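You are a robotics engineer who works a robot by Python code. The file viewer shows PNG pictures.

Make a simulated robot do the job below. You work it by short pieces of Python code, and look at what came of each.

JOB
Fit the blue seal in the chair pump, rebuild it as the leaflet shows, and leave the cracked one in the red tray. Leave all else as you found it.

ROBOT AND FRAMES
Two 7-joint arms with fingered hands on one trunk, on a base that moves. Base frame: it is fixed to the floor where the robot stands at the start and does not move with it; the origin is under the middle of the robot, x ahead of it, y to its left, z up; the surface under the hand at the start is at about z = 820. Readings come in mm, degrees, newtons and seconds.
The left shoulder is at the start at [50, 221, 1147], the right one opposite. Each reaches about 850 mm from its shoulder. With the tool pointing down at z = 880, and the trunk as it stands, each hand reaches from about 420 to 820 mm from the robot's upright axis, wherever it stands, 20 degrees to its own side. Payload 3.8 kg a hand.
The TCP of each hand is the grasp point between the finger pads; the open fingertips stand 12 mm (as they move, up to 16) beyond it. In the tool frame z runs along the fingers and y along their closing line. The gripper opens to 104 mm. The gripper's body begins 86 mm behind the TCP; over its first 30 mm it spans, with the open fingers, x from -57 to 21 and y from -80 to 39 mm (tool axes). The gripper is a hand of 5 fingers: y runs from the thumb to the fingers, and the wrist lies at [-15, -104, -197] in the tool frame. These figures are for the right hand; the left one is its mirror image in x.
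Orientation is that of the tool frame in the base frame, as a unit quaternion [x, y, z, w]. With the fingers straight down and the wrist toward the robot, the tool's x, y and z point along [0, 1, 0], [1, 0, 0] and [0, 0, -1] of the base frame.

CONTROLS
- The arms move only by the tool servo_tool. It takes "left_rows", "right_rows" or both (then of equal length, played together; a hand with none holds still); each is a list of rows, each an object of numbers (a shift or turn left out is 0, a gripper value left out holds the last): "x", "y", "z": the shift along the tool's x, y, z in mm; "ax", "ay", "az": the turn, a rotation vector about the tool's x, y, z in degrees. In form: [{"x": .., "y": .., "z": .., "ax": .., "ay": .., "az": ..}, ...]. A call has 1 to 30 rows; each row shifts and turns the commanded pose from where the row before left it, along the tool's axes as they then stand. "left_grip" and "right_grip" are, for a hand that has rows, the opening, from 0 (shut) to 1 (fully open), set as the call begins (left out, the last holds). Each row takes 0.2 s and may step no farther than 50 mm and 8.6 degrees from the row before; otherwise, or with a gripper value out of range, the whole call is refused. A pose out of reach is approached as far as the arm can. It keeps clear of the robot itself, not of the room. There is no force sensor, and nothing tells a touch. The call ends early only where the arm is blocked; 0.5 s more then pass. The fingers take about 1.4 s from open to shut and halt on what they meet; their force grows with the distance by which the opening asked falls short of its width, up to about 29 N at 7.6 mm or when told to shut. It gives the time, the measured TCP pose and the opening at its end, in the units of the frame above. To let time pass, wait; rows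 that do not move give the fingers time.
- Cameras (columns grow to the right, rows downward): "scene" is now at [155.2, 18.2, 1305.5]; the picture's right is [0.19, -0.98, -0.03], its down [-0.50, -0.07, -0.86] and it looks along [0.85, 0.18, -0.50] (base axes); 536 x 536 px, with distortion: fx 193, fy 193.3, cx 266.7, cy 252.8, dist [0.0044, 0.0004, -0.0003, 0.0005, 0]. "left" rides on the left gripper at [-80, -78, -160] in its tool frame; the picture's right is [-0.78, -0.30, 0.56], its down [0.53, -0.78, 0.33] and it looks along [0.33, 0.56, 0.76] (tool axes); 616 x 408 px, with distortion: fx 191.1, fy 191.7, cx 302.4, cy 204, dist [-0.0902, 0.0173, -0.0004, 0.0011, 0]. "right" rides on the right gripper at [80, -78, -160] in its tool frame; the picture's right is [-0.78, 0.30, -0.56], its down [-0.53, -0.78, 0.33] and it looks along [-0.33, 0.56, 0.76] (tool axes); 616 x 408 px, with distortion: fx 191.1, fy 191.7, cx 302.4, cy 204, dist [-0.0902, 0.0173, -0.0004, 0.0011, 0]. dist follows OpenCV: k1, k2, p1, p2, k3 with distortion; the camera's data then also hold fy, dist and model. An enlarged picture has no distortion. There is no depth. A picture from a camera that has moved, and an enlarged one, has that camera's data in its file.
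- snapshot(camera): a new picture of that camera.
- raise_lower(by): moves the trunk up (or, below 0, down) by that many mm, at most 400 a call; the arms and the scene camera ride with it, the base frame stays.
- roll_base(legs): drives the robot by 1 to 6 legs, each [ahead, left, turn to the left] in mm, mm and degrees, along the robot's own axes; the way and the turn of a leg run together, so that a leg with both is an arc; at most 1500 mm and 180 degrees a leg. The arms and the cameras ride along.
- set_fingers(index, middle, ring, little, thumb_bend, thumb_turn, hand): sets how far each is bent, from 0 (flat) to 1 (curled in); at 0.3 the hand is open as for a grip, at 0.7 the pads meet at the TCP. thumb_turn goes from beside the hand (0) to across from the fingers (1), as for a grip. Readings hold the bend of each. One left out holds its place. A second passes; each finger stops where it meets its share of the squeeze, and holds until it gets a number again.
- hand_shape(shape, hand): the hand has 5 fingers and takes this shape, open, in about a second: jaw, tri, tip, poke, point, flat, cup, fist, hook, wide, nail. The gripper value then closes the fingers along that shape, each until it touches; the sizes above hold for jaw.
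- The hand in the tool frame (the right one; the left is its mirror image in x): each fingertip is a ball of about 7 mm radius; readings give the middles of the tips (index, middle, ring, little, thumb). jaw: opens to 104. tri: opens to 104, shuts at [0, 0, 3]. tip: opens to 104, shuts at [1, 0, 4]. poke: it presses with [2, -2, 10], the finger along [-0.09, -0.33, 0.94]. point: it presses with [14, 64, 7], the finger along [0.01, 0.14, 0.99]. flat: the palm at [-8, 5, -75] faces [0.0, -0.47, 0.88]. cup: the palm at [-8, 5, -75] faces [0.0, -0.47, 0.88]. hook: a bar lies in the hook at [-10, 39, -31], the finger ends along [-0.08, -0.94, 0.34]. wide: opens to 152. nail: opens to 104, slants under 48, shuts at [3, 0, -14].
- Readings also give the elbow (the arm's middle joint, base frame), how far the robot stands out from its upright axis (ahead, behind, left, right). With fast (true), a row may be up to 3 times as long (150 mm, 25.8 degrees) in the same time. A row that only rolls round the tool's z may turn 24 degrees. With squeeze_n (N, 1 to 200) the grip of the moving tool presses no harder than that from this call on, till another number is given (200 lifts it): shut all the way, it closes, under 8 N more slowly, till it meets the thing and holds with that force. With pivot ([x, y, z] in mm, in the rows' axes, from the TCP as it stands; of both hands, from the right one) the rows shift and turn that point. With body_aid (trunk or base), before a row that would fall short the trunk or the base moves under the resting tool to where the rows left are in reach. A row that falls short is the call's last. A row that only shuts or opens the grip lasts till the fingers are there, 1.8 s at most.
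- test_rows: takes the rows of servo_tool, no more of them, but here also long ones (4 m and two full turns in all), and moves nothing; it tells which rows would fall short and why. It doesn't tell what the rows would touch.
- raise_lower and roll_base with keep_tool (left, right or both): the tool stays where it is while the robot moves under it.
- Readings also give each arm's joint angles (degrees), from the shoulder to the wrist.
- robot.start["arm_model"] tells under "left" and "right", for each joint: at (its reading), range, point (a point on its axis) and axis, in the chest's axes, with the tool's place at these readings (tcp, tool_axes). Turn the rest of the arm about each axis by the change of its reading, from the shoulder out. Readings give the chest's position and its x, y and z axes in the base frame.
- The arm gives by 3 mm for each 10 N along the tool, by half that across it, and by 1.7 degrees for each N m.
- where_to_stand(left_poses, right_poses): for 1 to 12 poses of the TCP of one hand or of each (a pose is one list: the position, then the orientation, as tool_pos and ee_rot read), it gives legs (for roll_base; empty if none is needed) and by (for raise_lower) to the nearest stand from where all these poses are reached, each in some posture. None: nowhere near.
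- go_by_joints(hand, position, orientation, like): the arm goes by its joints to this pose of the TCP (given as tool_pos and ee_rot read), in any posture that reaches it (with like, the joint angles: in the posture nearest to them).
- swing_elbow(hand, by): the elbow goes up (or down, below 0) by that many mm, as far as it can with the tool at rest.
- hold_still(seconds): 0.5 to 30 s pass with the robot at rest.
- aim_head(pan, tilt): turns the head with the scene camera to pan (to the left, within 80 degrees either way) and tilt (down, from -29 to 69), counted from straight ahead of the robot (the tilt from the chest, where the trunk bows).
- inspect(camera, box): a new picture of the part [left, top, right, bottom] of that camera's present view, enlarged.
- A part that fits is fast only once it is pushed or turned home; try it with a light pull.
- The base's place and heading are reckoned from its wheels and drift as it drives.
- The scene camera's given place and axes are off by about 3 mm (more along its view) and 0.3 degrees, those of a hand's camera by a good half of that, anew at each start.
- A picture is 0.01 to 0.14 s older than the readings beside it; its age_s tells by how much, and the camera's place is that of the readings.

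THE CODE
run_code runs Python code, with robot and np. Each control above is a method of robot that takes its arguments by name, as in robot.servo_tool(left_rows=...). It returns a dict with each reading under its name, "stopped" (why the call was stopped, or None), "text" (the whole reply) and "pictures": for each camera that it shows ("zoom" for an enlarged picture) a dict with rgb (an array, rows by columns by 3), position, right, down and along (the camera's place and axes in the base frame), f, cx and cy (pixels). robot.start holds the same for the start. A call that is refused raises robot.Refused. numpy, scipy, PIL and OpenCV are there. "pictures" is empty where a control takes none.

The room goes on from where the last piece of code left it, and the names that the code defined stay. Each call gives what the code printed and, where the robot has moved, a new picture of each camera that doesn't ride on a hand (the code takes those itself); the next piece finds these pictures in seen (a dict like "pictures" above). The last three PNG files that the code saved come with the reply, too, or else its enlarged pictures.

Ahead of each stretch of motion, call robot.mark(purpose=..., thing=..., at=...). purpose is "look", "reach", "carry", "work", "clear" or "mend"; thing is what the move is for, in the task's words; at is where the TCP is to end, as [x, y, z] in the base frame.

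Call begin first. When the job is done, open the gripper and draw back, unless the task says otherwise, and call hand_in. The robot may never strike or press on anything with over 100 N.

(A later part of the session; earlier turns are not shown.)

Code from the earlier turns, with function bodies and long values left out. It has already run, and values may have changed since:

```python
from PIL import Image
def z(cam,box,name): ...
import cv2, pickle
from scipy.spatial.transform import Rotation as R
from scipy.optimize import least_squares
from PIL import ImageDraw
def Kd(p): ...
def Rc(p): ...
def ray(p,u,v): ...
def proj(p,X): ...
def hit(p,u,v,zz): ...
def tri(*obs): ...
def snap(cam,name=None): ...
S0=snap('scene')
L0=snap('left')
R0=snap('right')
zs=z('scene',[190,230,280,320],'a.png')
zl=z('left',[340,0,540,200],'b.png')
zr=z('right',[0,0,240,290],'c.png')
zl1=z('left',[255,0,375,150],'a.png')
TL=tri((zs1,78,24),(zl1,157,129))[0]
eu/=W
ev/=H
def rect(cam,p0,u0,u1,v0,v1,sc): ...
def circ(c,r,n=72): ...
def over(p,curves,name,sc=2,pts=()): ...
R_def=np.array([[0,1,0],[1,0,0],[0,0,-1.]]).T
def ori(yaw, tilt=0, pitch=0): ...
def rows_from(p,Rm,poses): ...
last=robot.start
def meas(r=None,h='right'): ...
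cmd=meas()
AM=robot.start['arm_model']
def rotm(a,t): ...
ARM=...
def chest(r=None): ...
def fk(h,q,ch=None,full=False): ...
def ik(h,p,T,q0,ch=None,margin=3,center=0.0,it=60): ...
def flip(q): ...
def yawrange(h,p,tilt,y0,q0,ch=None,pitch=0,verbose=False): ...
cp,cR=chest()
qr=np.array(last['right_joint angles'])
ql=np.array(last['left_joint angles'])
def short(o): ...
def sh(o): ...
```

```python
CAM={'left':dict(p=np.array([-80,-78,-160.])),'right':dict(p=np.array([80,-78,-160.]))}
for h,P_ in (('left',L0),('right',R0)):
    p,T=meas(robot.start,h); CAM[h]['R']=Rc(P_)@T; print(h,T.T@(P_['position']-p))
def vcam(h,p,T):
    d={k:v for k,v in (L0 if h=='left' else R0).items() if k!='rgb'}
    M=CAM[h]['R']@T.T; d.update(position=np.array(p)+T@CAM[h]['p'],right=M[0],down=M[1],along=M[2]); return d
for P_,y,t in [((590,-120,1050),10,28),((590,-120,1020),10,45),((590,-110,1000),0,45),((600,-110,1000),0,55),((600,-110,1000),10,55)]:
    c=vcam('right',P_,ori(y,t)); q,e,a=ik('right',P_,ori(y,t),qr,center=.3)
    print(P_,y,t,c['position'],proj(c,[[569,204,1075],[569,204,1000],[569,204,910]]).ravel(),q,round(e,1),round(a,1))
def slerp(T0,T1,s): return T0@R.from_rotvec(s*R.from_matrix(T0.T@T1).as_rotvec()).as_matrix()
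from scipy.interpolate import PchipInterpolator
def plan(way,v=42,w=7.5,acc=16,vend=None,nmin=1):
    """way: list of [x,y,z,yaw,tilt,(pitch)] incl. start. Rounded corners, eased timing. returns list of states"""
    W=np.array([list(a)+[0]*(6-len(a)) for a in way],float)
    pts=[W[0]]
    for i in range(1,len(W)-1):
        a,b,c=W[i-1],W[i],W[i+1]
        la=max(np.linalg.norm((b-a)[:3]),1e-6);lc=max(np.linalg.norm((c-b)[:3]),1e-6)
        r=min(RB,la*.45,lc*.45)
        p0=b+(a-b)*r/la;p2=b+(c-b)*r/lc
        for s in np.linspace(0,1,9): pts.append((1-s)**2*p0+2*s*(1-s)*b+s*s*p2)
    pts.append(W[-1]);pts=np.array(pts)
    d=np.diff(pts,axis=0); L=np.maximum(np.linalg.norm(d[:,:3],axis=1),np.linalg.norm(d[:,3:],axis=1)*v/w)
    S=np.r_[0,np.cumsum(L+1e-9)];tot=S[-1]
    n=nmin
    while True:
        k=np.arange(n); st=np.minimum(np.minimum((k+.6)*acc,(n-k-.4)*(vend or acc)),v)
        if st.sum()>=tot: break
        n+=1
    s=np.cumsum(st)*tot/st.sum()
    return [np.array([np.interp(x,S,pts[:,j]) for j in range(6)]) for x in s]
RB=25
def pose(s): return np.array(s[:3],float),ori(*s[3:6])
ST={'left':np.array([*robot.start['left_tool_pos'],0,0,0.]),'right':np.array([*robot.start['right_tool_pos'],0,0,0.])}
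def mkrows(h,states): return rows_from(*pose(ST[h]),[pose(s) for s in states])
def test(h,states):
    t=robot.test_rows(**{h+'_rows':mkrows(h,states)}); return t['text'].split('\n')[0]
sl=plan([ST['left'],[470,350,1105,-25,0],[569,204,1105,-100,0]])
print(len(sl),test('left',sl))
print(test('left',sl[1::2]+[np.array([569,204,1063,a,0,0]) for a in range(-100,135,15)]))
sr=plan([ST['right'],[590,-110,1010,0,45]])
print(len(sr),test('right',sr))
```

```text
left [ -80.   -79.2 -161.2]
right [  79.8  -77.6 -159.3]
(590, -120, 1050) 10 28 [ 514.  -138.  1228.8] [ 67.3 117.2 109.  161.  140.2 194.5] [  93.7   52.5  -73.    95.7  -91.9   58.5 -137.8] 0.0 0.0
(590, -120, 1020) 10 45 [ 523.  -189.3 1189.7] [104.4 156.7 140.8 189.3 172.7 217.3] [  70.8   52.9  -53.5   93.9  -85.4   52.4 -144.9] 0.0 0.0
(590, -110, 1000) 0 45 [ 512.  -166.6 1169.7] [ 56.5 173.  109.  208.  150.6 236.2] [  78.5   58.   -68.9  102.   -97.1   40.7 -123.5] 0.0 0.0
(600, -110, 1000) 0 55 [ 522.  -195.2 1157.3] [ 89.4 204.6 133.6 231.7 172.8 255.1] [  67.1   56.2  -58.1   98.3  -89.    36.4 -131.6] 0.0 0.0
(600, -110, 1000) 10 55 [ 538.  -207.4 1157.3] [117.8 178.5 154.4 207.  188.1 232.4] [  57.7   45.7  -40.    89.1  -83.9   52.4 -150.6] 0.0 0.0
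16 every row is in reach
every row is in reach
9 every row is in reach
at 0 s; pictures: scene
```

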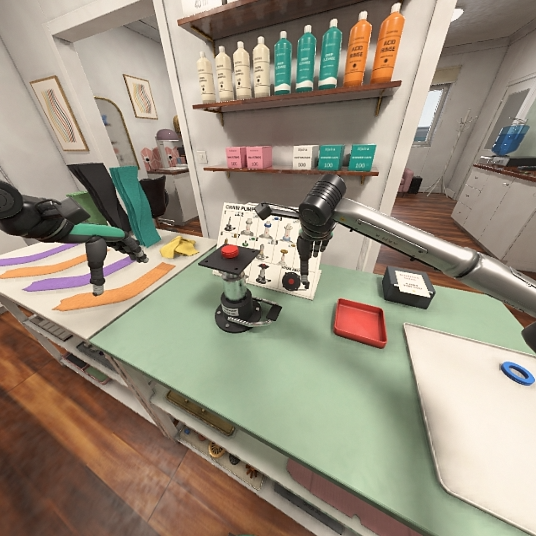

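```python
LOG=[]
def state_of(p,T):
    # inverse of ori
    M=T@np.eye(3)
    best=least_squares(lambda a:R.from_matrix(ori(*a).T@T).as_rotvec(),[0,0,0]).x
    return np.r_[p,best]
def report(h):
    p,T=meas(last,h); p0,T0=pose(ST[h])
    print(h,'t',last['t'],'pos',p,'err',p-p0,'rot err',R.from_matrix(T@T0.T).as_rotvec(degrees=True),'w',last[h+'_gripper_width'],'q',np.round(last[h+'_joint angles']),'stopped',last['stopped'])
def go(left=None,right=None,lg=None,rg=None,**kw):
    global last
    n=max(len(left or []),len(right or [])); done=0
    seq={h:(list(s)+[s[-1]]*(n-len(s))) for h,s in (('left',left),('right',right)) if s}
    while done<n:
        k=min(30,n-done); a={}
        for h,s in seq.items(): a[h+'_rows']=mkrows(h,s[done:done+k])
        if lg is not None: a['left_grip']=lg
        if rg is not None: a['right_grip']=rg
        last=robot.servo_tool(**a,**kw); LOG.append({k_:v for k_,v in last.items() if k_!='pictures'})
        for h,s in seq.items(): ST[h]=np.array(s[done+k-1],float)
        done+=k
        if last['stopped']:
            print(last['text']); 
            for h in seq: report(h)
            raise RuntimeError('stopped')
    for h in seq: report(h)
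    return last
def shape(s,h):
    global last
    last=robot.hand_shape(shape=s,hand=h); print(s,last[h+'_fingertips'],last[h+'_bend'],last[h+'_gripper_width'])
robot.mark(purpose='reach',thing='red cap',at=[569,204,1063])
shape('tri','left')
go(left=sl,right=sr,lg=0.7)
print(last['text'])
L1=snap('left','a.png');R1=snap('right','b.png')
```

```text
tri [[-7.4, 58.4, 2.7], [8.3, 59.0, 4.5], [25.7, -7.0, -49.6], [36.6, -10.0, -54.1], [0.4, -58.8, 2.1]] [0.31, 0.3, 0.92, 0.92, 0.3, 0.97] 101.8
left t 4.7 pos [ 568.7  203.6 1106.2] err [-0.3 -0.4  1.2] rot err [ 0.   0.2 -0.1] w 74.3 q [  94.   30.  -46.   54.   99. -112.  -68.] stopped None
right t 4.7 pos [ 589.1 -109.5 1012.3] err [-0.9  0.5  2.3] rot err [ 0.  -0.1 -0. ] w 103.5 q [  64.   52.  -48.  102. -104.   51. -126.] stopped None
t: 4.7
left_tool_pos: [568.7, 203.6, 1106.2]
left_ee_rot: [0.996, -0.088, -0.002, 0.0]
left_gripper_width: 74.3
left_shape: tri
left_bend: [0.42, 0.42, 0.95, 0.96, 0.41, 0.99]
left_fingertips: [[-7.6, 42.5, 3.5], [9.0, 44.6, 4.9], [24.5, -7.1, -54.7], [35.9, -8.1, -62.1], [-0.3, -44.7, 3.4]]
left_joint angles: [93.8, 30.1, -45.8, 53.9, 99.4, -111.7, -67.9]
left_elbow: [312.9, 348.5, 1153.5]
right_tool_pos: [589.1, -109.5, 1012.3]
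right_ee_rot: [0.653, 0.653, 0.271, -0.27]
right_gripper_width: 103.5
right_shape: jaw
right_bend: [0.3, 0.3, 0.3, 0.3, 0.3, 0.97]
right_fingertips: [[5.7, 57.8, 3.0], [-10.8, 58.7, 4.3], [-28.0, 58.9, 0.0], [-42.6, 56.3, -18.9], [0.4, -59.2, 2.2]]
right_joint angles: [63.5, 52.4, -48.0, 102.0, -103.8, 51.0, -125.6]
right_elbow: [223.3, -439.0, 1054.3]
left joints allow a turn about the tool's z of: [10.0, -220.0]
right joints allow a turn about the tool's z of: [140.0, -20.0]
trunk travel left (down, up): [-225.0, 231.0]
robot x, y, heading: [1.5, 2.6, -0.1]
stands out: [666.0, 316.0, 422.0, 518.0]
chest position: [10.9, -1.1, 1154.8]
chest axes: [[0.9904, 0.0, -0.1381], [0.0, 1.0, 0.0], [0.1381, 0.0, 0.9904]]
head pan, tilt: [11.2, 22.3]
at 5 s; pictures: scene, a.png, b.png
```

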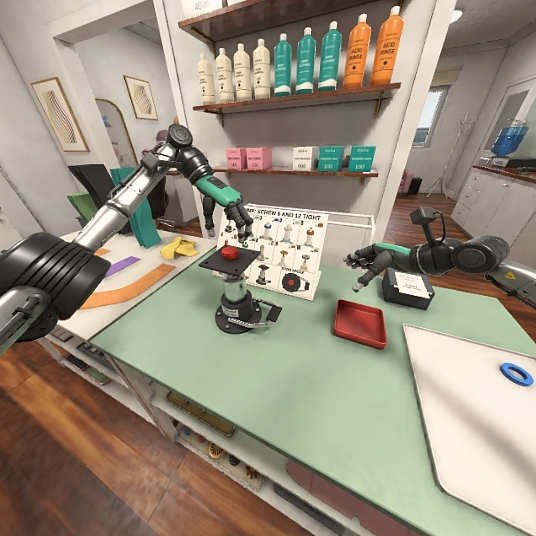

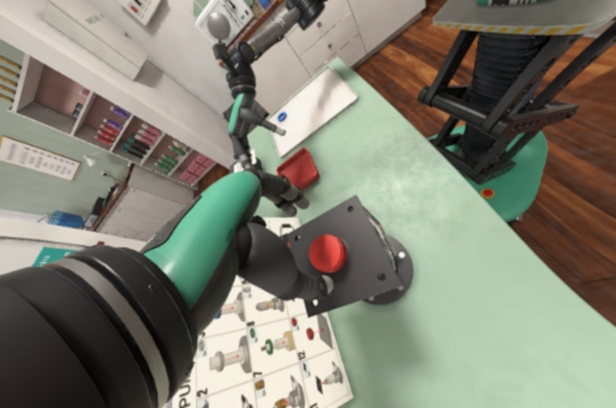

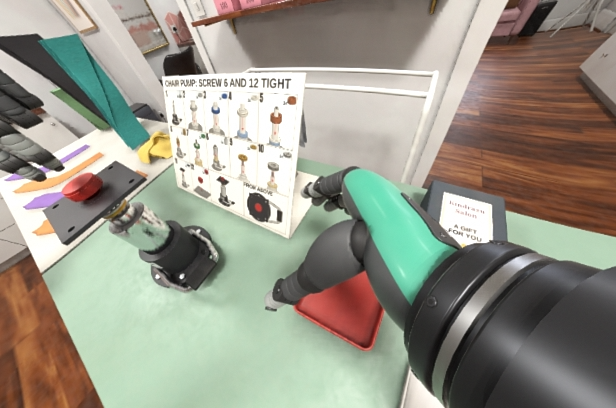

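```python
def zoomat(cam,X,half,pref=None):
    """enlarged picture round the point X, half size in mm"""
    p0=pref or snap(cam); X=np.array(X,float)
    c=proj(p0,[X+np.array(d)*half for d in [(1,0,0),(-1,0,0),(0,1,0),(0,-1,0),(0,0,1),(0,0,-1)]])
    h,w=p0['rgb'].shape[:2]
    box=[int(max(0,c[:,0].min())),int(max(0,c[:,1].min())),int(min(w,c[:,0].max()+1)),int(min(h,c[:,1].max()+1))]
    return robot.inspect(camera=cam,box=box)['pictures']['zoom']
def draw(p,curves=(),sc=1,pts=()):
    im=Image.fromarray(p['rgb']); im=im.resize((int(im.width*sc),int(im.height*sc)),Image.BICUBIC); d=ImageDraw.Draw(im)
    cols=['yellow','cyan','magenta','lime','orange','white']
    for i,c in enumerate(curves):
        uv=(proj(p,c)+.5)*sc-.5
        for u,v in uv: d.point((round(u),round(v)),fill=cols[i%6]); d.point((round(u)+1,round(v)),fill=cols[i%6])
    for X in pts:
        u,v=(proj(p,X)[0]+.5)*sc-.5; d.ellipse([u-2,v-2,u+2,v+2],outline='red')
    return im
def tips(h,r=None):
    r=r or last; p,T=meas(r,h); return p+np.array(r[h+'_fingertips'])@T.T
C1={c:zoomat(c,[569,204,1045],75) for c in ('scene','left','right')}
cs=[circ([569,204,1063],21),circ([569,204,1049],22)]
for c,n in zip(C1,'abc'): draw(C1[c],cs,2,tips('left')).save(n+'.png')
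```

```text
at 5 s; pictures: a.png, b.png, c.png
```

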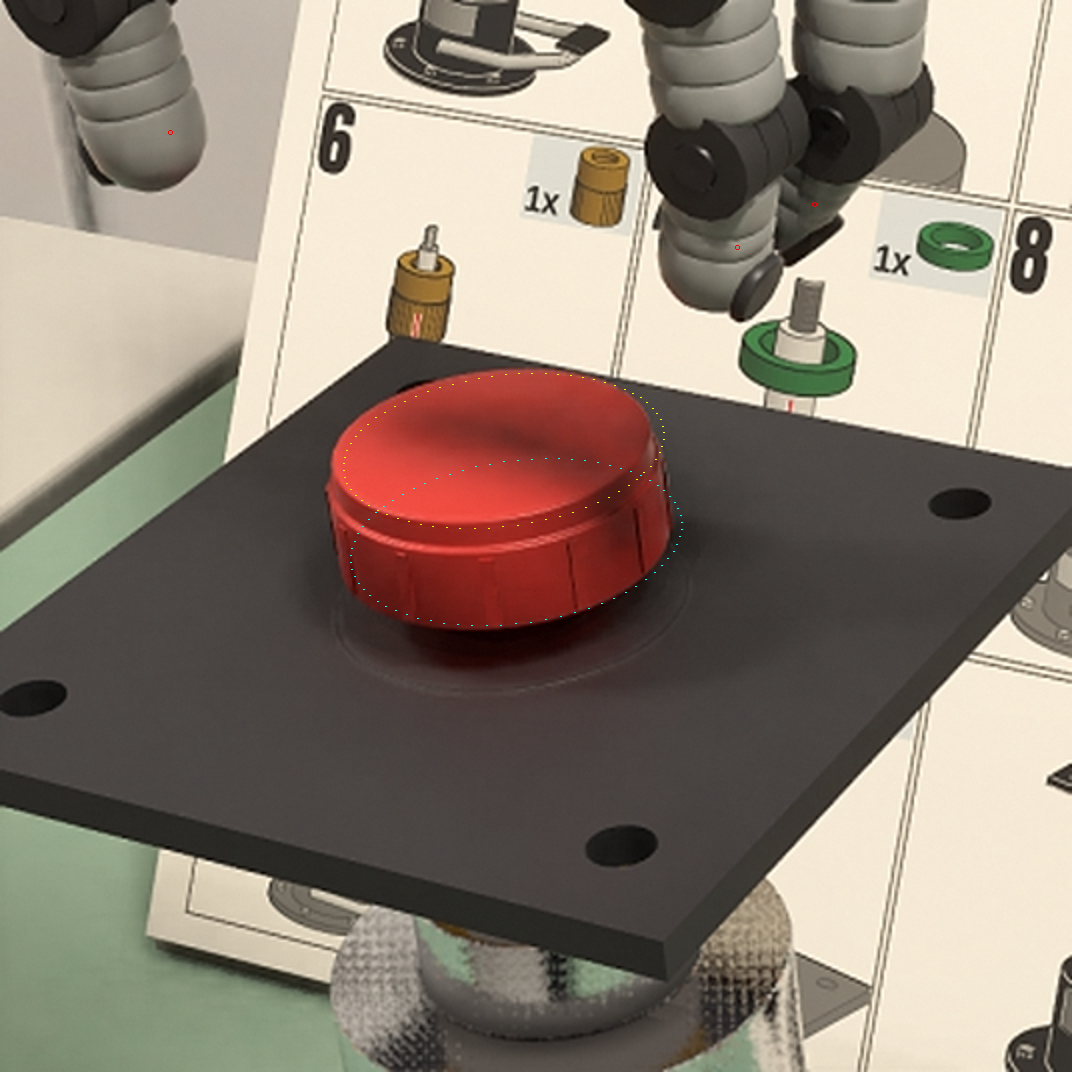

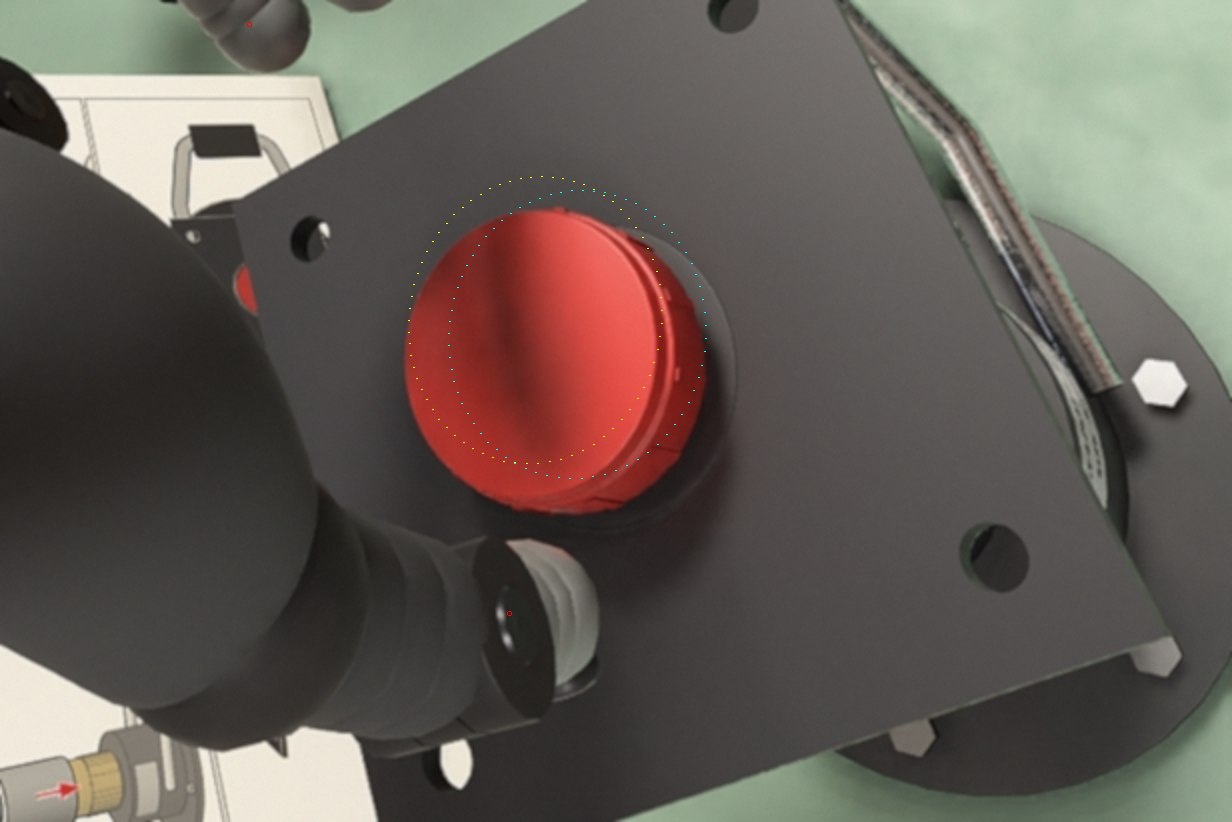

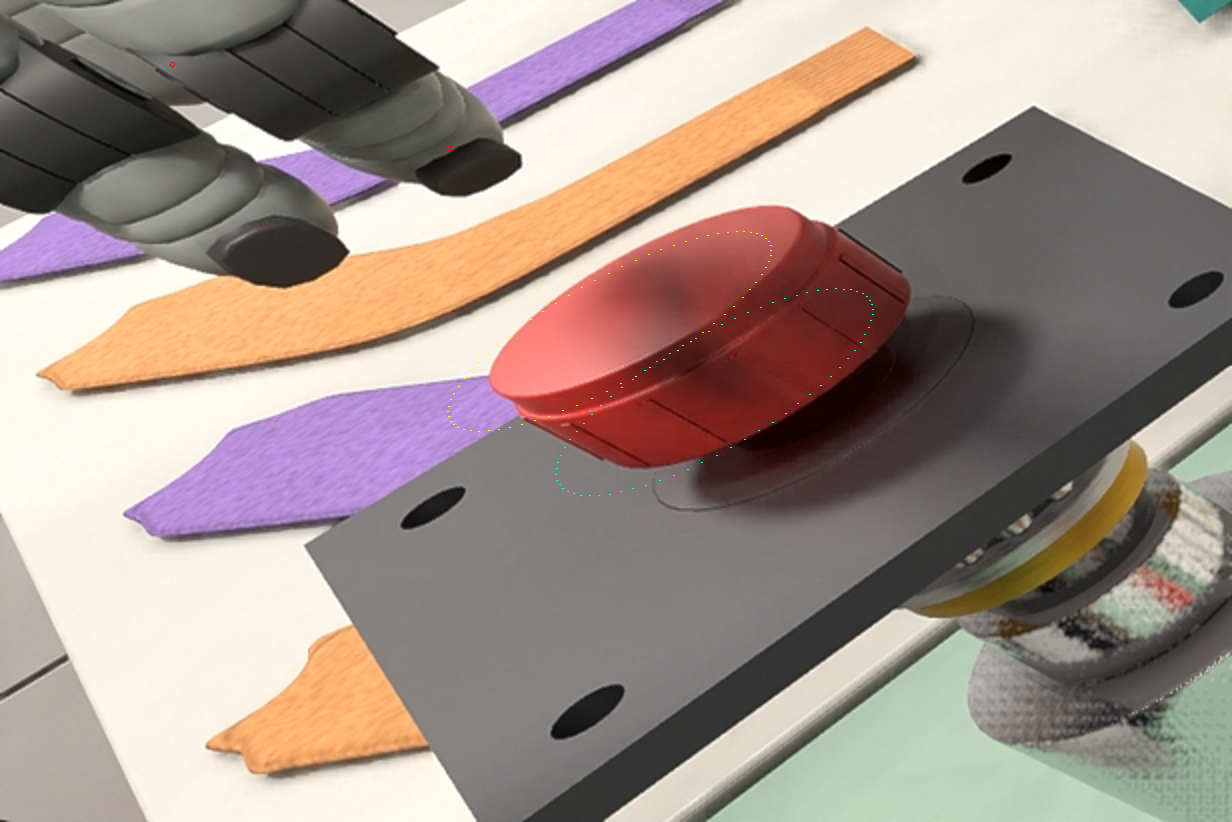

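```python
from scipy.ndimage import map_coordinates, gaussian_filter
from scipy.optimize import minimize
def pj(p,X):
    Y=(np.asarray(X,float)-p['position'])@Rc(p).T
    x=Y[...,0]/Y[...,2];y=Y[...,1]/Y[...,2]
    if p.get('dist') is not None:
        k1,k2,p1,p2,k3=p['dist'];r2=x*x+y*y;f=1+k1*r2+k2*r2**2+k3*r2**3
        x,y=x*f+2*p1*x*y+p2*(r2+2*x*x),y*f+p1*(r2+2*y*y)+2*p2*x*y
    return np.stack([p['f']*x+p['cx'],p.get('fy',p['f'])*y+p['cy']],-1)
def samp(img,uv): return np.stack([map_coordinates(img[...,k],[uv[...,1],uv[...,0]],order=1,mode='nearest') for k in range(3)],-1)
def fitc(p,c,r,search=3,arc=(0,360),fixr=False,sig=.8,cap=60):
    img=gaussian_filter(p['rgb'].astype(float),(sig,sig,0))
    t=np.radians(np.linspace(*arc,90));U=np.c_[np.cos(t),np.sin(t),0*t]
    def sc(a):
        cc=np.array(c,float)+[a[0],a[1],0];rr=r if fixr else r+a[2]
        uv=pj(p,cc+rr*U);tg=pj(p,cc+rr*np.c_[np.cos(t+.01),np.sin(t+.01),0*t])-uv
        n=np.c_[tg[:,1],-tg[:,0]];n/=np.linalg.norm(n,axis=1)[:,None]
        g=np.linalg.norm(samp(img,uv+n*.9)-samp(img,uv-n*.9),axis=1)
        return -np.mean(np.sqrt(g+1))
    g=np.arange(-search,search+.01,max(.4,search/8))
    best=min(((sc([x,y,0]),x,y) for x in g for y in g))
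    o=minimize(sc,[best[1],best[2],0],method='Nelder-Mead',options=dict(initial_simplex=np.array([best[1],best[2],0])+np.vstack([np.zeros(3),np.eye(3)*.3]),xatol=.01,fatol=1e-3))
    return np.array(c,float)+[o.x[0],o.x[1],0],(r if fixr else r+o.x[2]),-o.fun
HO={'A':[533.6,258,1040],'B':[518,171.5,1040],'C':[603.3,151.2,1040],'D':[624.2,237.2,1040]}
C1w={c:zoomat(c,[569,204,1040],95) for c in ('scene','left','right')}
OBS=[]  # (cam, viewid, picture, name, uv)
def addobs(cam,vid,p,name,uv): OBS.append((cam,vid,{k:v for k,v in p.items() if k!='rgb'},name,np.array(uv,float)))
tiles=[]
def crop(p,c,r,half=30,sc=4):
    u,v=pj(p,c); im=draw(p,[circ(c,r,24)],sc); return np.array(im.crop((int((u-half)*sc),int((v-half)*sc),int((u-half)*sc)+2*half*sc,int((v-half)*sc)+2*half*sc)))
cand=[]
for cam,vid,p,names in [('scene',0,zs,'ABC'),('left',0,zl,'ABCD'),('right',0,zr,'BCD'),('scene',1,C1w['scene'],'ABC'),('left',1,C1w['left'],'ABCD'),('right',1,C1w['right'],'ABCD')]:
    for n in names:
        c,r,s=fitc(p,HO[n],4,search=7); print(cam,vid,n,c,round(r,2),round(s,1)); tiles.append(crop(p,c,r)); cand.append((cam,vid,p,n,pj(p,c)))
while len(tiles)%7: tiles.append(tiles[0]*0)
Image.fromarray(np.vstack([np.hstack(tiles[i:i+7]) for i in range(0,len(tiles),7)])).save('a.png')
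```

```text
scene 0 A [ 534.7  259.1 1040. ] 4.35 8.0
scene 0 B [ 514.8  171.5 1040. ] 4.33 7.8
scene 0 C [ 602.   151.5 1040. ] 4.34 7.9
left 0 A [ 536.4  257.7 1040. ] 4.29 7.6
left 0 B [ 516.8  170.1 1040. ] 3.69 7.4
left 0 C [ 603.2  150.4 1040. ] 4.11 7.2
left 0 D [ 623.6  237.2 1040. ] 3.95 6.7
right 0 B [ 520.3  172.1 1040. ] 4.33 9.6
right 0 C [ 605.9  152.5 1040. ] 4.26 7.6
right 0 D [ 625.9  238.8 1040. ] 4.12 7.7
scene 1 A [ 534.8  259.2 1040. ] 4.38 7.9
scene 1 B [ 514.8  171.6 1040. ] 4.37 7.4
scene 1 C [ 602.   151.6 1040. ] 4.35 7.7
left 1 A [ 539.   261.5 1040. ] 4.31 5.9
left 1 B [ 518.7  174.9 1040. ] 4.26 8.2
left 1 C [ 605.9  154.3 1040. ] 3.8 6.7
left 1 D [ 624.2  242.4 1040. ] 3.03 12.8
right 1 A [ 541.3  257.1 1040. ] 4.25 11.7
right 1 B [ 521.2  169.2 1040. ] 4.29 11.8
right 1 C [ 608.1  149.2 1040. ] 4.24 10.3
right 1 D [ 628.4  237.  1040. ] 4.07 10.6
at 5 s; pictures: a.png
```

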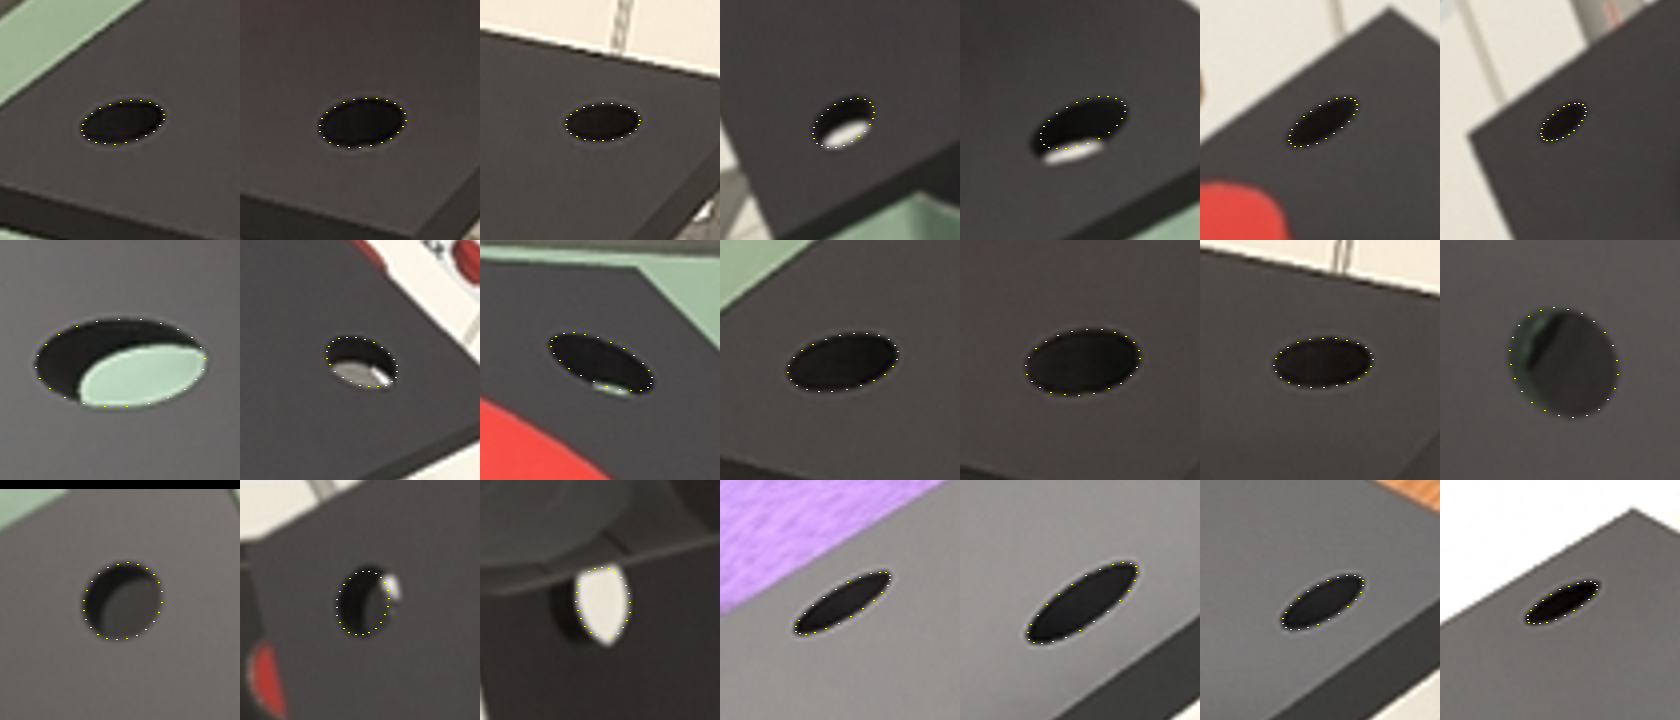

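```python
OBS=[]
for cam,vid,p,n,uv in cand:
    if (cam,vid,n)==('left',1,'D'): continue
    if (cam,vid,n)==('left',0,'B'): uv=uv+[-1.2,1.3]
    if (cam,vid,n)==('left',1,'C'): uv=uv+[1.2,0]
    addobs(cam,vid,p,n,uv)
# leaflet patches matched by template
def rectp(p,u0,v0,half,sc=4):
    g=np.arange(-half,half,1/sc);U,V=np.meshgrid(g+u0,g+v0);X=TL+U[...,None]*eu+V[...,None]*ev
    uv=pj(p,X).astype(np.float32);h,w=p['rgb'].shape[:2]
    if uv.min()<0 or uv[...,0].max()>w or uv[...,1].max()>h: return None
    return cv2.cvtColor(cv2.remap(p['rgb'],uv[...,0],uv[...,1],cv2.INTER_CUBIC),cv2.COLOR_RGB2GRAY)
LF={'l%d'%i:uv for i,uv in enumerate([(40,18),(100,32),(167,33),(243,33),(322,30),(20,118),(92,118),(167,118),(245,118),(325,118),(20,205),(92,205),(300,205),(375,250),(220,250),(370,15)])}
PT={k:np.array(v,float) for k,v in HO.items()}
for n,(u0,v0) in LF.items():
    X=TL+u0*eu+v0*ev; PT[n]=X
    pr=zoomat('right',X,40,R1); ref=rectp(pr,u0,v0,12)
    if ref is None: continue
    addobs('right',1,pr,n,pj(pr,X)); s=''
    vs=[('scene',1,zoomat('scene',X,45)),('left',0,zl1),('left',0,zl),('right',0,zr)]
    u,v=pj(L1,X)
    if 20<u<590 and 20<v<390: vs.append(('left',1,zoomat('left',X,40,L1)))
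    for cam,vid,p in vs:
        im=rectp(p,u0,v0,22)
        if im is None: continue
        m=cv2.matchTemplate(im,ref,cv2.TM_CCOEFF_NORMED);_,mx,_,loc=cv2.minMaxLoc(m)
        if mx>.8:
            du,dv=np.array(loc)/4-10; addobs(cam,vid,p,n,pj(p,X+du*eu+dv*ev)); s+=f' {cam}{vid}:{du:.1f},{dv:.1f}({mx:.2f})'
    print(n,s)
tl=tips('left');tr=tips('right')
F1=[zoomat('scene',tl[[0,4]].mean(0),70),zoomat('left',tl[0],30),zoomat('left',tl[4],30),zoomat('right',tr[0],30),zoomat('right',tr[4],30),zoomat('scene',tr[4],30)]
def ball(p,X,r=7):
    w=X-p['position'];w/=np.linalg.norm(w);a=np.cross(w,[0,0,1.]);a/=np.linalg.norm(a);b=np.cross(w,a);t=np.linspace(0,6.283,40)
    return X+r*(np.outer(np.cos(t),a)+np.outer(np.sin(t),b))
def sheet(ims,name,cols=3):
    w=max(i.width for i in ims);h=max(i.height for i in ims);o=Image.new('RGB',(w*min(cols,len(ims)),h*((len(ims)+cols-1)//cols)))
    for k,i in enumerate(ims): o.paste(i,((k%cols)*w,(k//cols)*h))
    o.save(name)
sheet([draw(p,[ball(p,X) for X in (*tl[[0,1,4]],*tr[[0,4]]) if (X-p['position'])@p['along']>20]) for p in F1],'a.png')
```

```text
l0 
l1 
l2 
l3  scene1:-7.8,3.0(0.93) right0:-10.0,3.8(0.93)
l4  scene1:-3.5,2.2(0.92) right0:-6.8,3.2(0.89)
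l5 
l6 
l7  scene1:-10.0,5.5(0.84) left0:-9.5,4.5(0.90) left0:-9.8,4.2(0.89)
l8  scene1:-5.2,4.2(0.90) left0:-2.5,3.2(0.89) left0:-2.8,3.0(0.88) right0:-7.8,3.5(0.90)
l9  scene1:-1.2,2.8(0.95) right0:-4.2,3.0(0.91)
l10 
l11 
l12  scene1:0.0,3.2(0.90) right0:-3.0,2.8(0.86)
l13  scene1:3.5,0.0(0.99) right0:1.2,1.2(0.98) left1:8.5,2.2(0.97)
l14  scene1:-2.5,5.2(0.94) right0:-5.0,3.2(0.94)
l15  scene1:-2.0,1.8(0.93) right0:-5.8,3.2(0.92)
at 5 s; pictures: a.png
```

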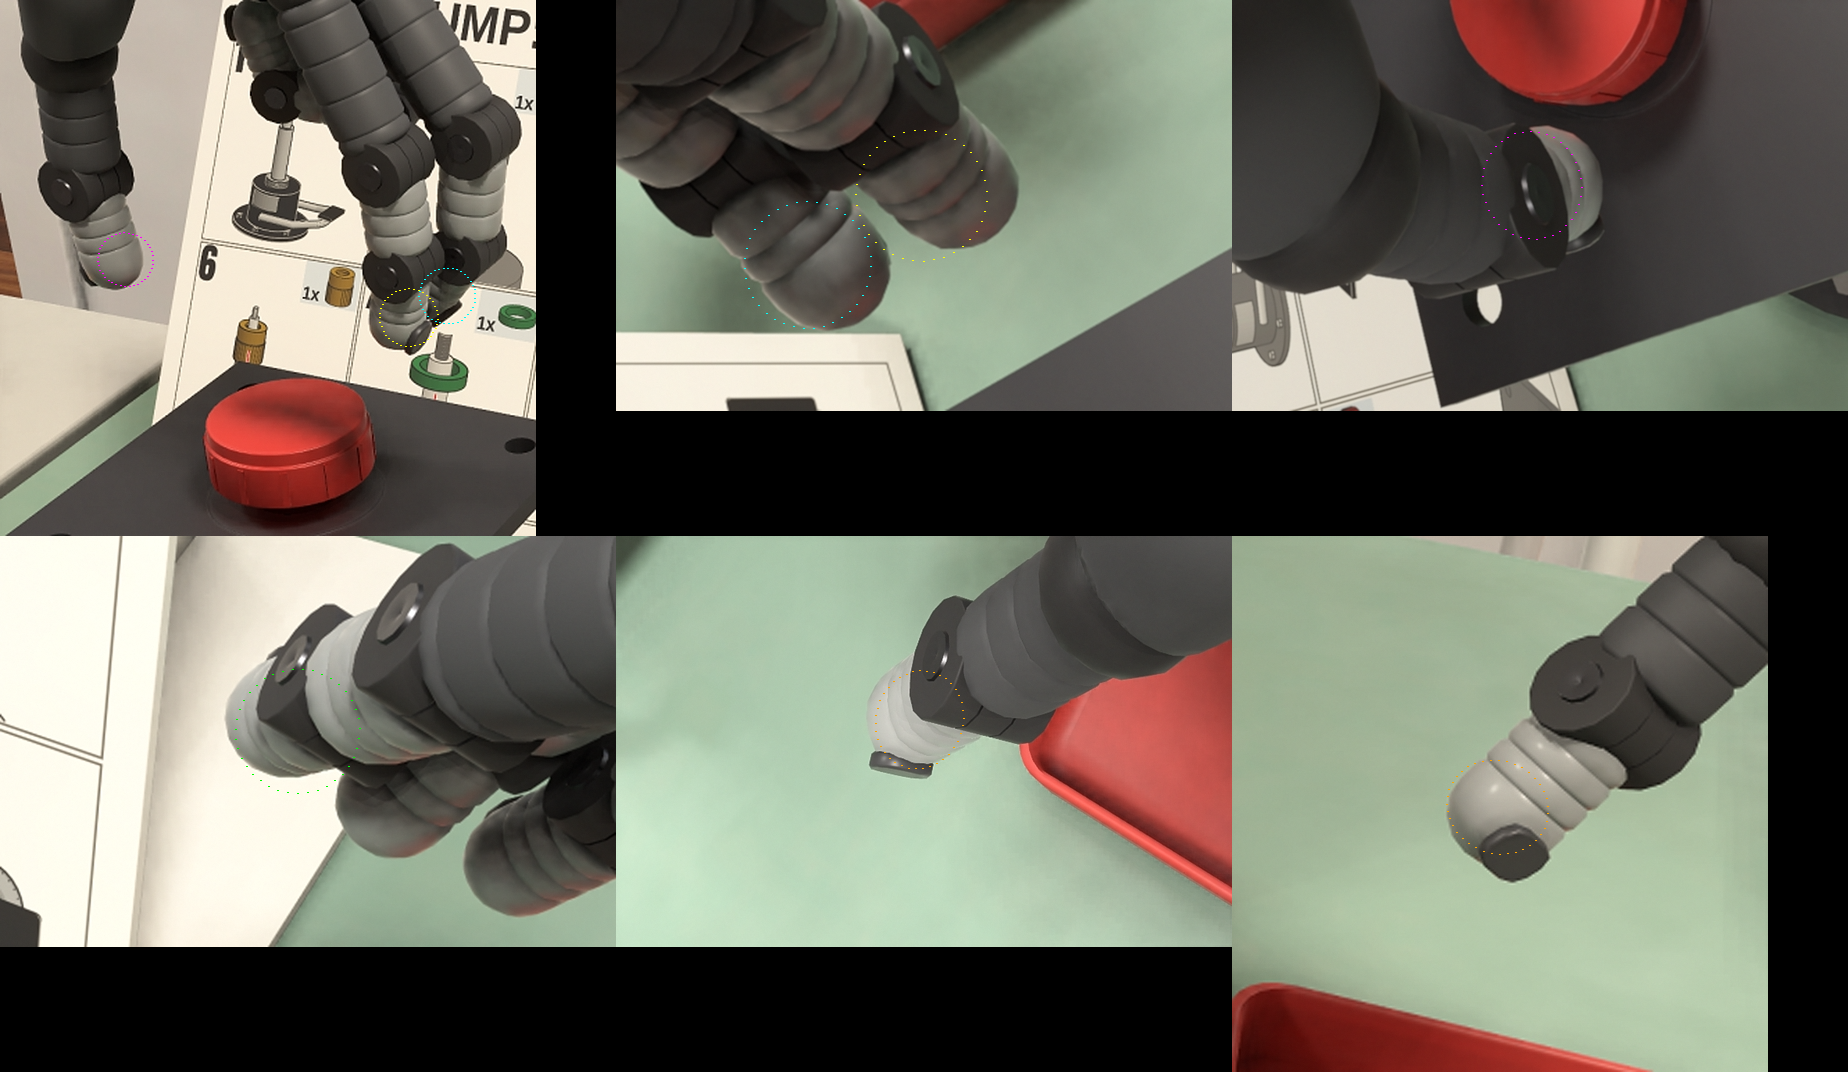

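```python
CAMS=['scene','left','right']
def corr(p,d):
    q=dict(p);M=Rc(p);q['position']=np.array(p['position'],float)+M.T@d[:3]
    M2=R.from_rotvec(np.radians(d[3:6])).as_matrix().T@M
    q['right'],q['down'],q['along']=M2; return q
def bundle(extra=None,show=True):
    names=sorted({o[3] for o in OBS if sum(1 for k in OBS if k[3]==o[3] and (k[0],k[1])!=(o[0],o[1]))>0})
    views=sorted({(o[0],o[1]) for o in OBS},key=str)
    ob=[o for o in OBS if o[3] in names]
    x0=np.r_[np.zeros(18+6*len(views)),np.concatenate([PT[n] for n in names])]
    sig=np.array([2.5,2.5,4,.3,.3,.3]+[1.5,1.5,2.2,.18,.18,.18]*2+[.4,.4,.4,.05,.05,.05]*len(views))
    nv=len(sig)
    def f(x):
        P={n:x[nv+3*i:nv+3*i+3] for i,n in enumerate(names)};res=[]
        for cam,vid,p,n,uv in ob:
            k=CAMS.index(cam);j=views.index((cam,vid));q=corr(p,x[6*k:6*k+6]+x[18+6*j:24+6*j])
            dep=(P[n]-q['position'])@q['along']
            res.append((pj(q,P[n])-uv)*dep/p['f']/(.5 if n[0]=='l' else .25))
        e=[x[:nv]/sig]
        if all(k in P for k in 'ABCD'): e.append(np.array([P[k][2]-P['B'][2] for k in 'ACD'])/.3)
        if extra: e.append(extra(P))
        return np.concatenate(res+e)
    o=least_squares(f,x0,loss='soft_l1',f_scale=2)
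    P={n:o.x[nv+3*i:nv+3*i+3] for i,n in enumerate(names)};PT.update(P)
    for k,c in enumerate(CAMS): CORR[c]=o.x[6*k:6*k+6]
    if show:
        print('rms',np.sqrt(np.mean(o.fun[:2*len(ob)]**2)))
        for c in CAMS: print(c,np.round(CORR[c],2).tolist())
        print('maxview',np.abs(o.x[18:nv].reshape(-1,6)).max(0).round(2).tolist())
    return o
CORR={}
o=bundle()
for k in 'ABCD': print(k,PT[k])
print(np.mean([PT[k] for k in 'ABCD'],0))
```

```text
rms 0.2227178862580992
scene [1.86, 1.16, 4.63, 0.04, 0.02, 0.02]
left [-1.13, -0.12, 2.86, -0.2, -0.04, -0.05]
right [1.53, 1.42, 1.2, -0.14, 0.16, -0.07]
maxview [0.22, 0.07, 0.17, 0.02, 0.04, 0.01]
A [ 541.2  259.4 1035.2]
B [ 521.   171.3 1035.2]
C [ 608.9  151.1 1035.2]
D [ 629.2  239.1 1035.2]
[ 575.1  205.2 1035.2]
at 5 s; pictures: none, as the robot has not moved
```

```python
def cc(cam,p): return corr(p,CORR[cam])
def zc(cam,X,half): return cc(cam,zoomat(cam,X,half))
AX=np.array([575.1,205.2])
V={c:cc(c,C1[c]) for c in CAMS}
for zz in (1057,1058,1059):
    print(zz,[ (fitc(V[c],[*AX,zz],21,search=2)[0],round(fitc(V[c],[*AX,zz],21,search=2)[1],1)) for c in CAMS])
cs=[circ([*AX,1058.5],21),circ([*AX,1044],22.5),circ([*AX,1035.2],25),circ([*AX,1008],22),circ([*AX,1002],22)]
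sheet([draw(V[c],cs,1.3) for c in CAMS],'a.png',2)
vv=zc('right',[*AX,940],130)
draw(vv,[circ([*AX,1008],22),circ([*AX,992],20),circ([*AX,976],33),circ([*AX,892],33),circ([*AX,892],48),circ([*AX,828],75)],2).save('b.png')
```

```text
1057 [(array([ 573.2,  204.5, 1057. ]), np.float64(21.2)), (array([ 575.9,  204.2, 1057. ]), np.float64(21.2)), (array([ 576.5,  211.9, 1057. ]), np.float64(21.3))]
1058 [(array([ 577.2,  206.3, 1058. ]), np.float64(21.1)), (array([ 575.6,  204.6, 1058. ]), np.float64(21.1)), (array([ 576. ,  208.7, 1058. ]), np.float64(21.1))]
1059 [(array([ 575.5,  205.5, 1059. ]), np.float64(21.0)), (array([ 575.2,  205.1, 1059. ]), np.float64(21.0)), (array([ 575.4,  205.6, 1059. ]), np.float64(20.9))]
at 5 s; pictures: a.png, b.png
```

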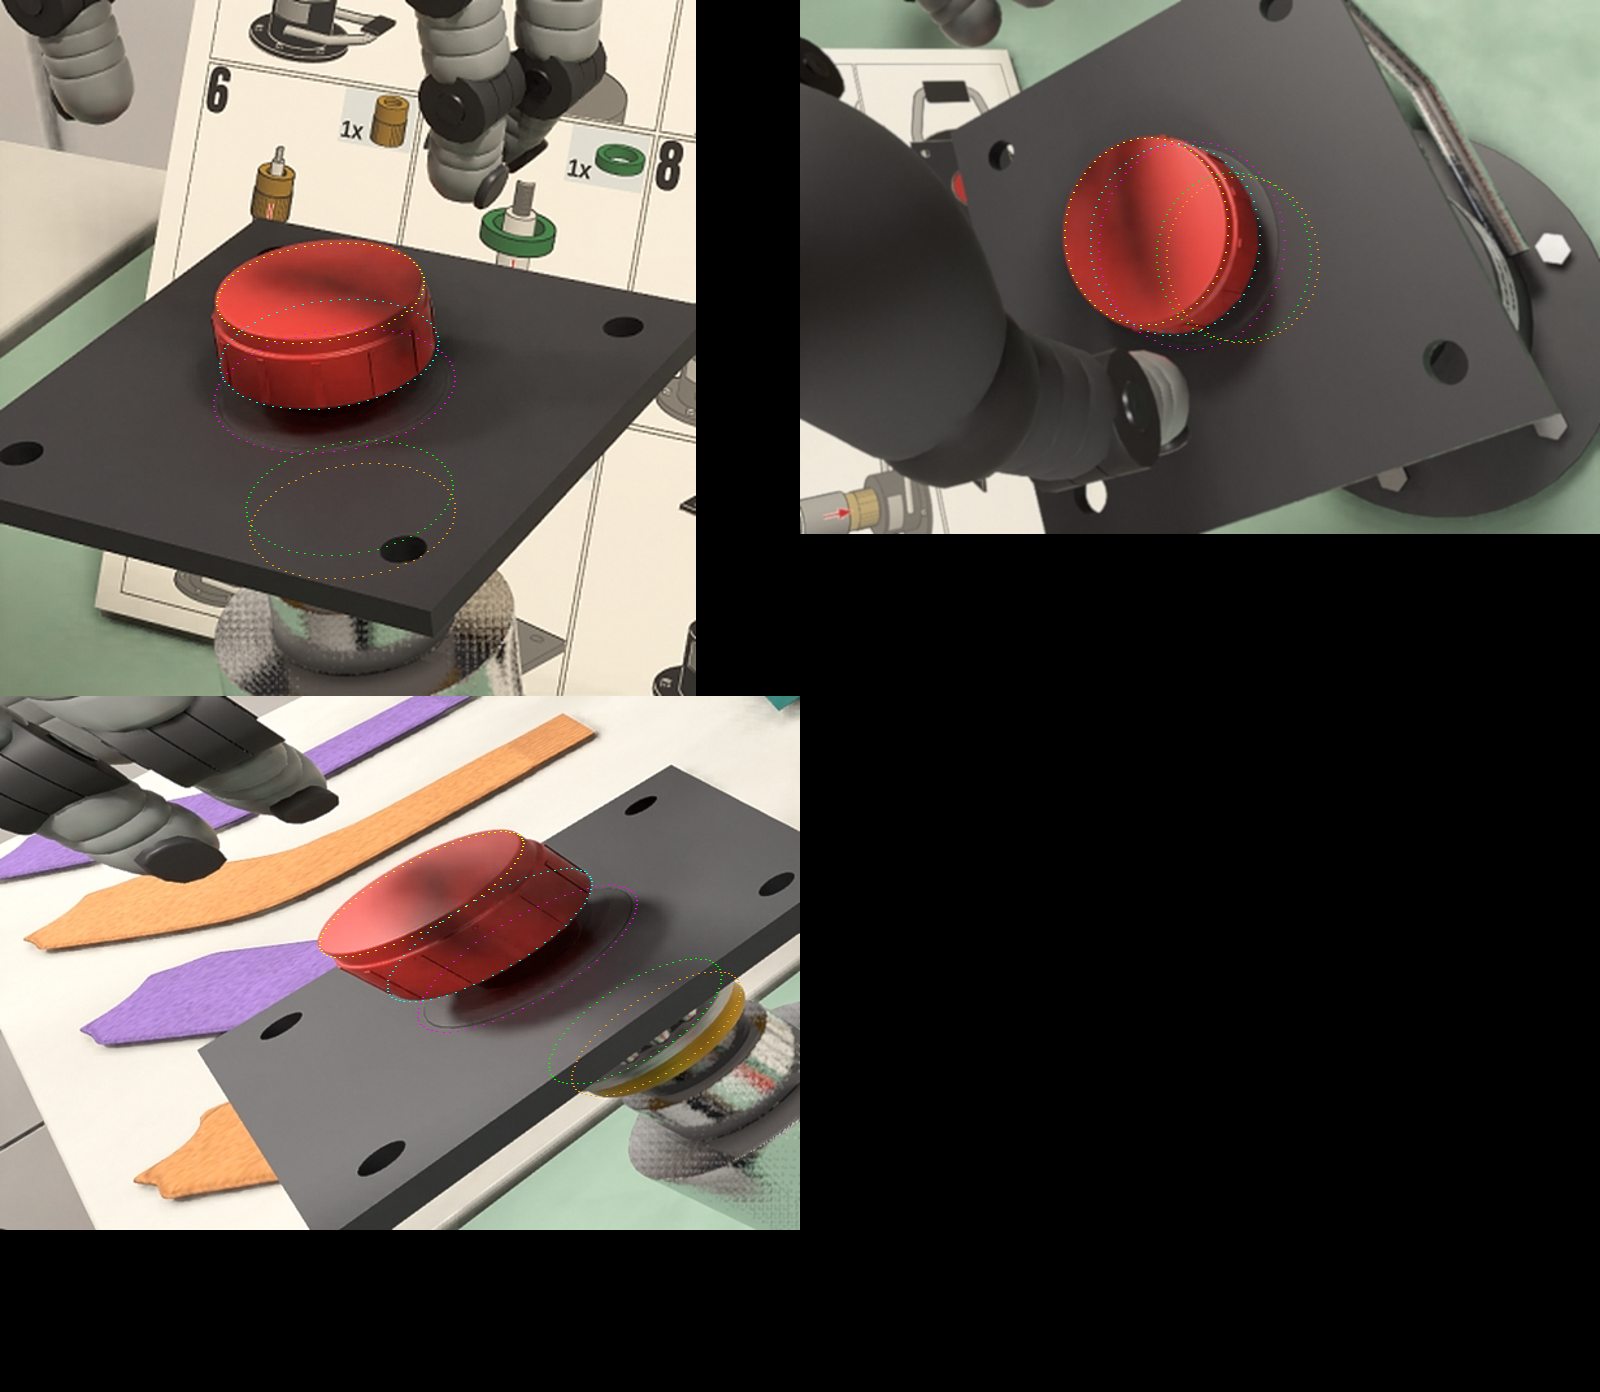

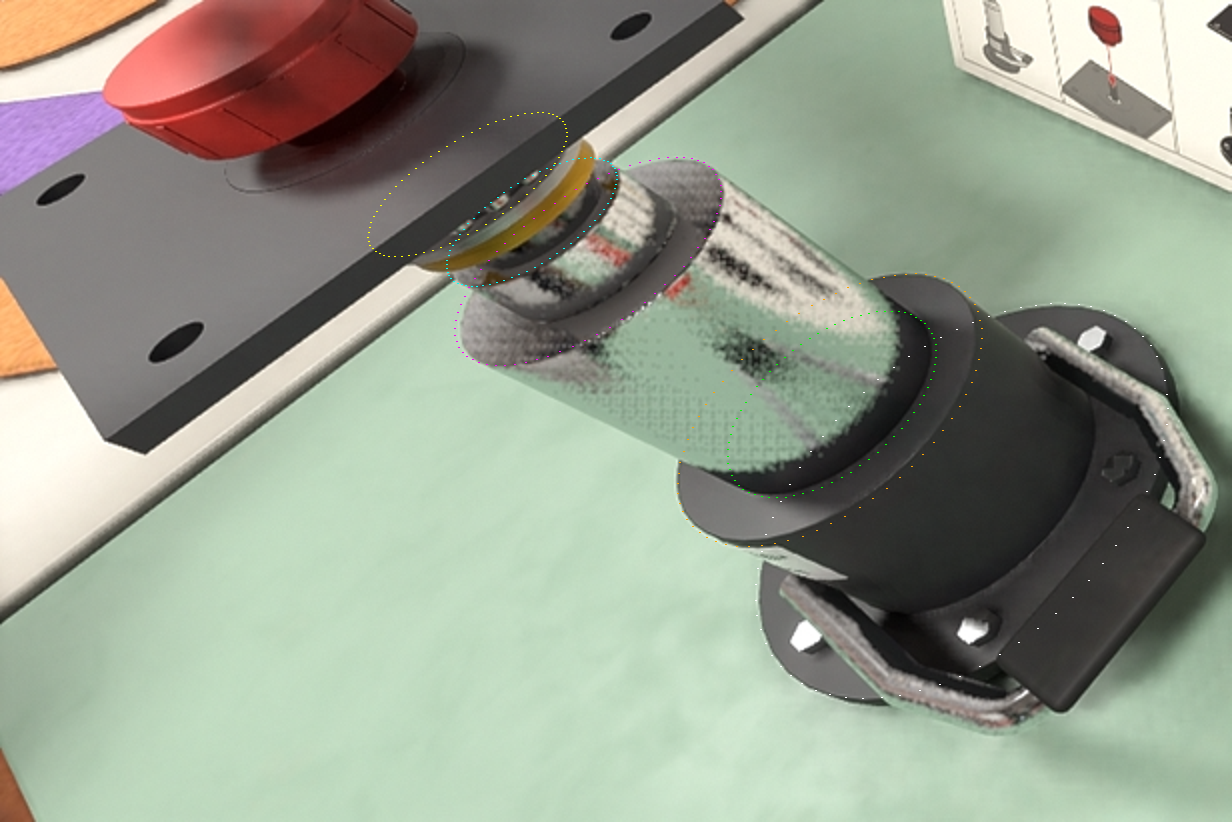

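```python
AX=np.array([575.3,205.3])
def S(x,y,z,yaw,tilt=0,pitch=0): return np.array([x,y,z,yaw,tilt,pitch],float)
def hold(h,n=1): return [ST[h].copy() for _ in range(n)]
sl=plan([ST['left'],S(*AX,1085,-98),S(*AX,1053.5,-96)],acc=10)
print(test('left',sl+[S(*AX,1054,a) for a in range(-90,135,15)]))
robot.mark(purpose='reach',thing='red cap',at=[*AX,1054])
go(left=sl)
go(left=hold('left'),lg=0,squeeze_n=29)
print(last['left_fingertips'],last['left_bend'])
def look(X,half,name='a.png',cs=(),cams=CAMS,sc=1.2,pts=()):
    V={c:zc(c,X,half) for c in cams}
    sheet([draw(V[c],cs,sc,pts) for c in cams],name,3 if len(cams)!=4 else 2); return V
V=look([*AX,1050],50,cs=[circ([*AX,1059],21)],sc=1)
```

```text
every row is in reach
left t 6.0 pos [ 573.1  205.  1054.2] err [-2.2 -0.3  0.7] rot err [ 0.   0.2 -0.2] w 74.3 q [  88.   34.  -48.   60.  100. -104.  -66.] stopped None
left t 8.5 pos [ 572.9  204.7 1054.1] err [-2.4 -0.6  0.6] rot err [ 0.   0.2 -0.3] w 30.6 q [  88.   34.  -48.   60.  100. -104.  -66.] stopped None
[[-9.1, 21.7, 4.5], [9.7, 24.0, 3.6], [23.7, -6.8, -59.9], [35.7, -8.4, -66.5], [-1.0, -26.3, 2.4]] [0.58, 0.57, 0.99, 1.0, 0.55, 1.0]
at 9 s; pictures: scene, a.png
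```

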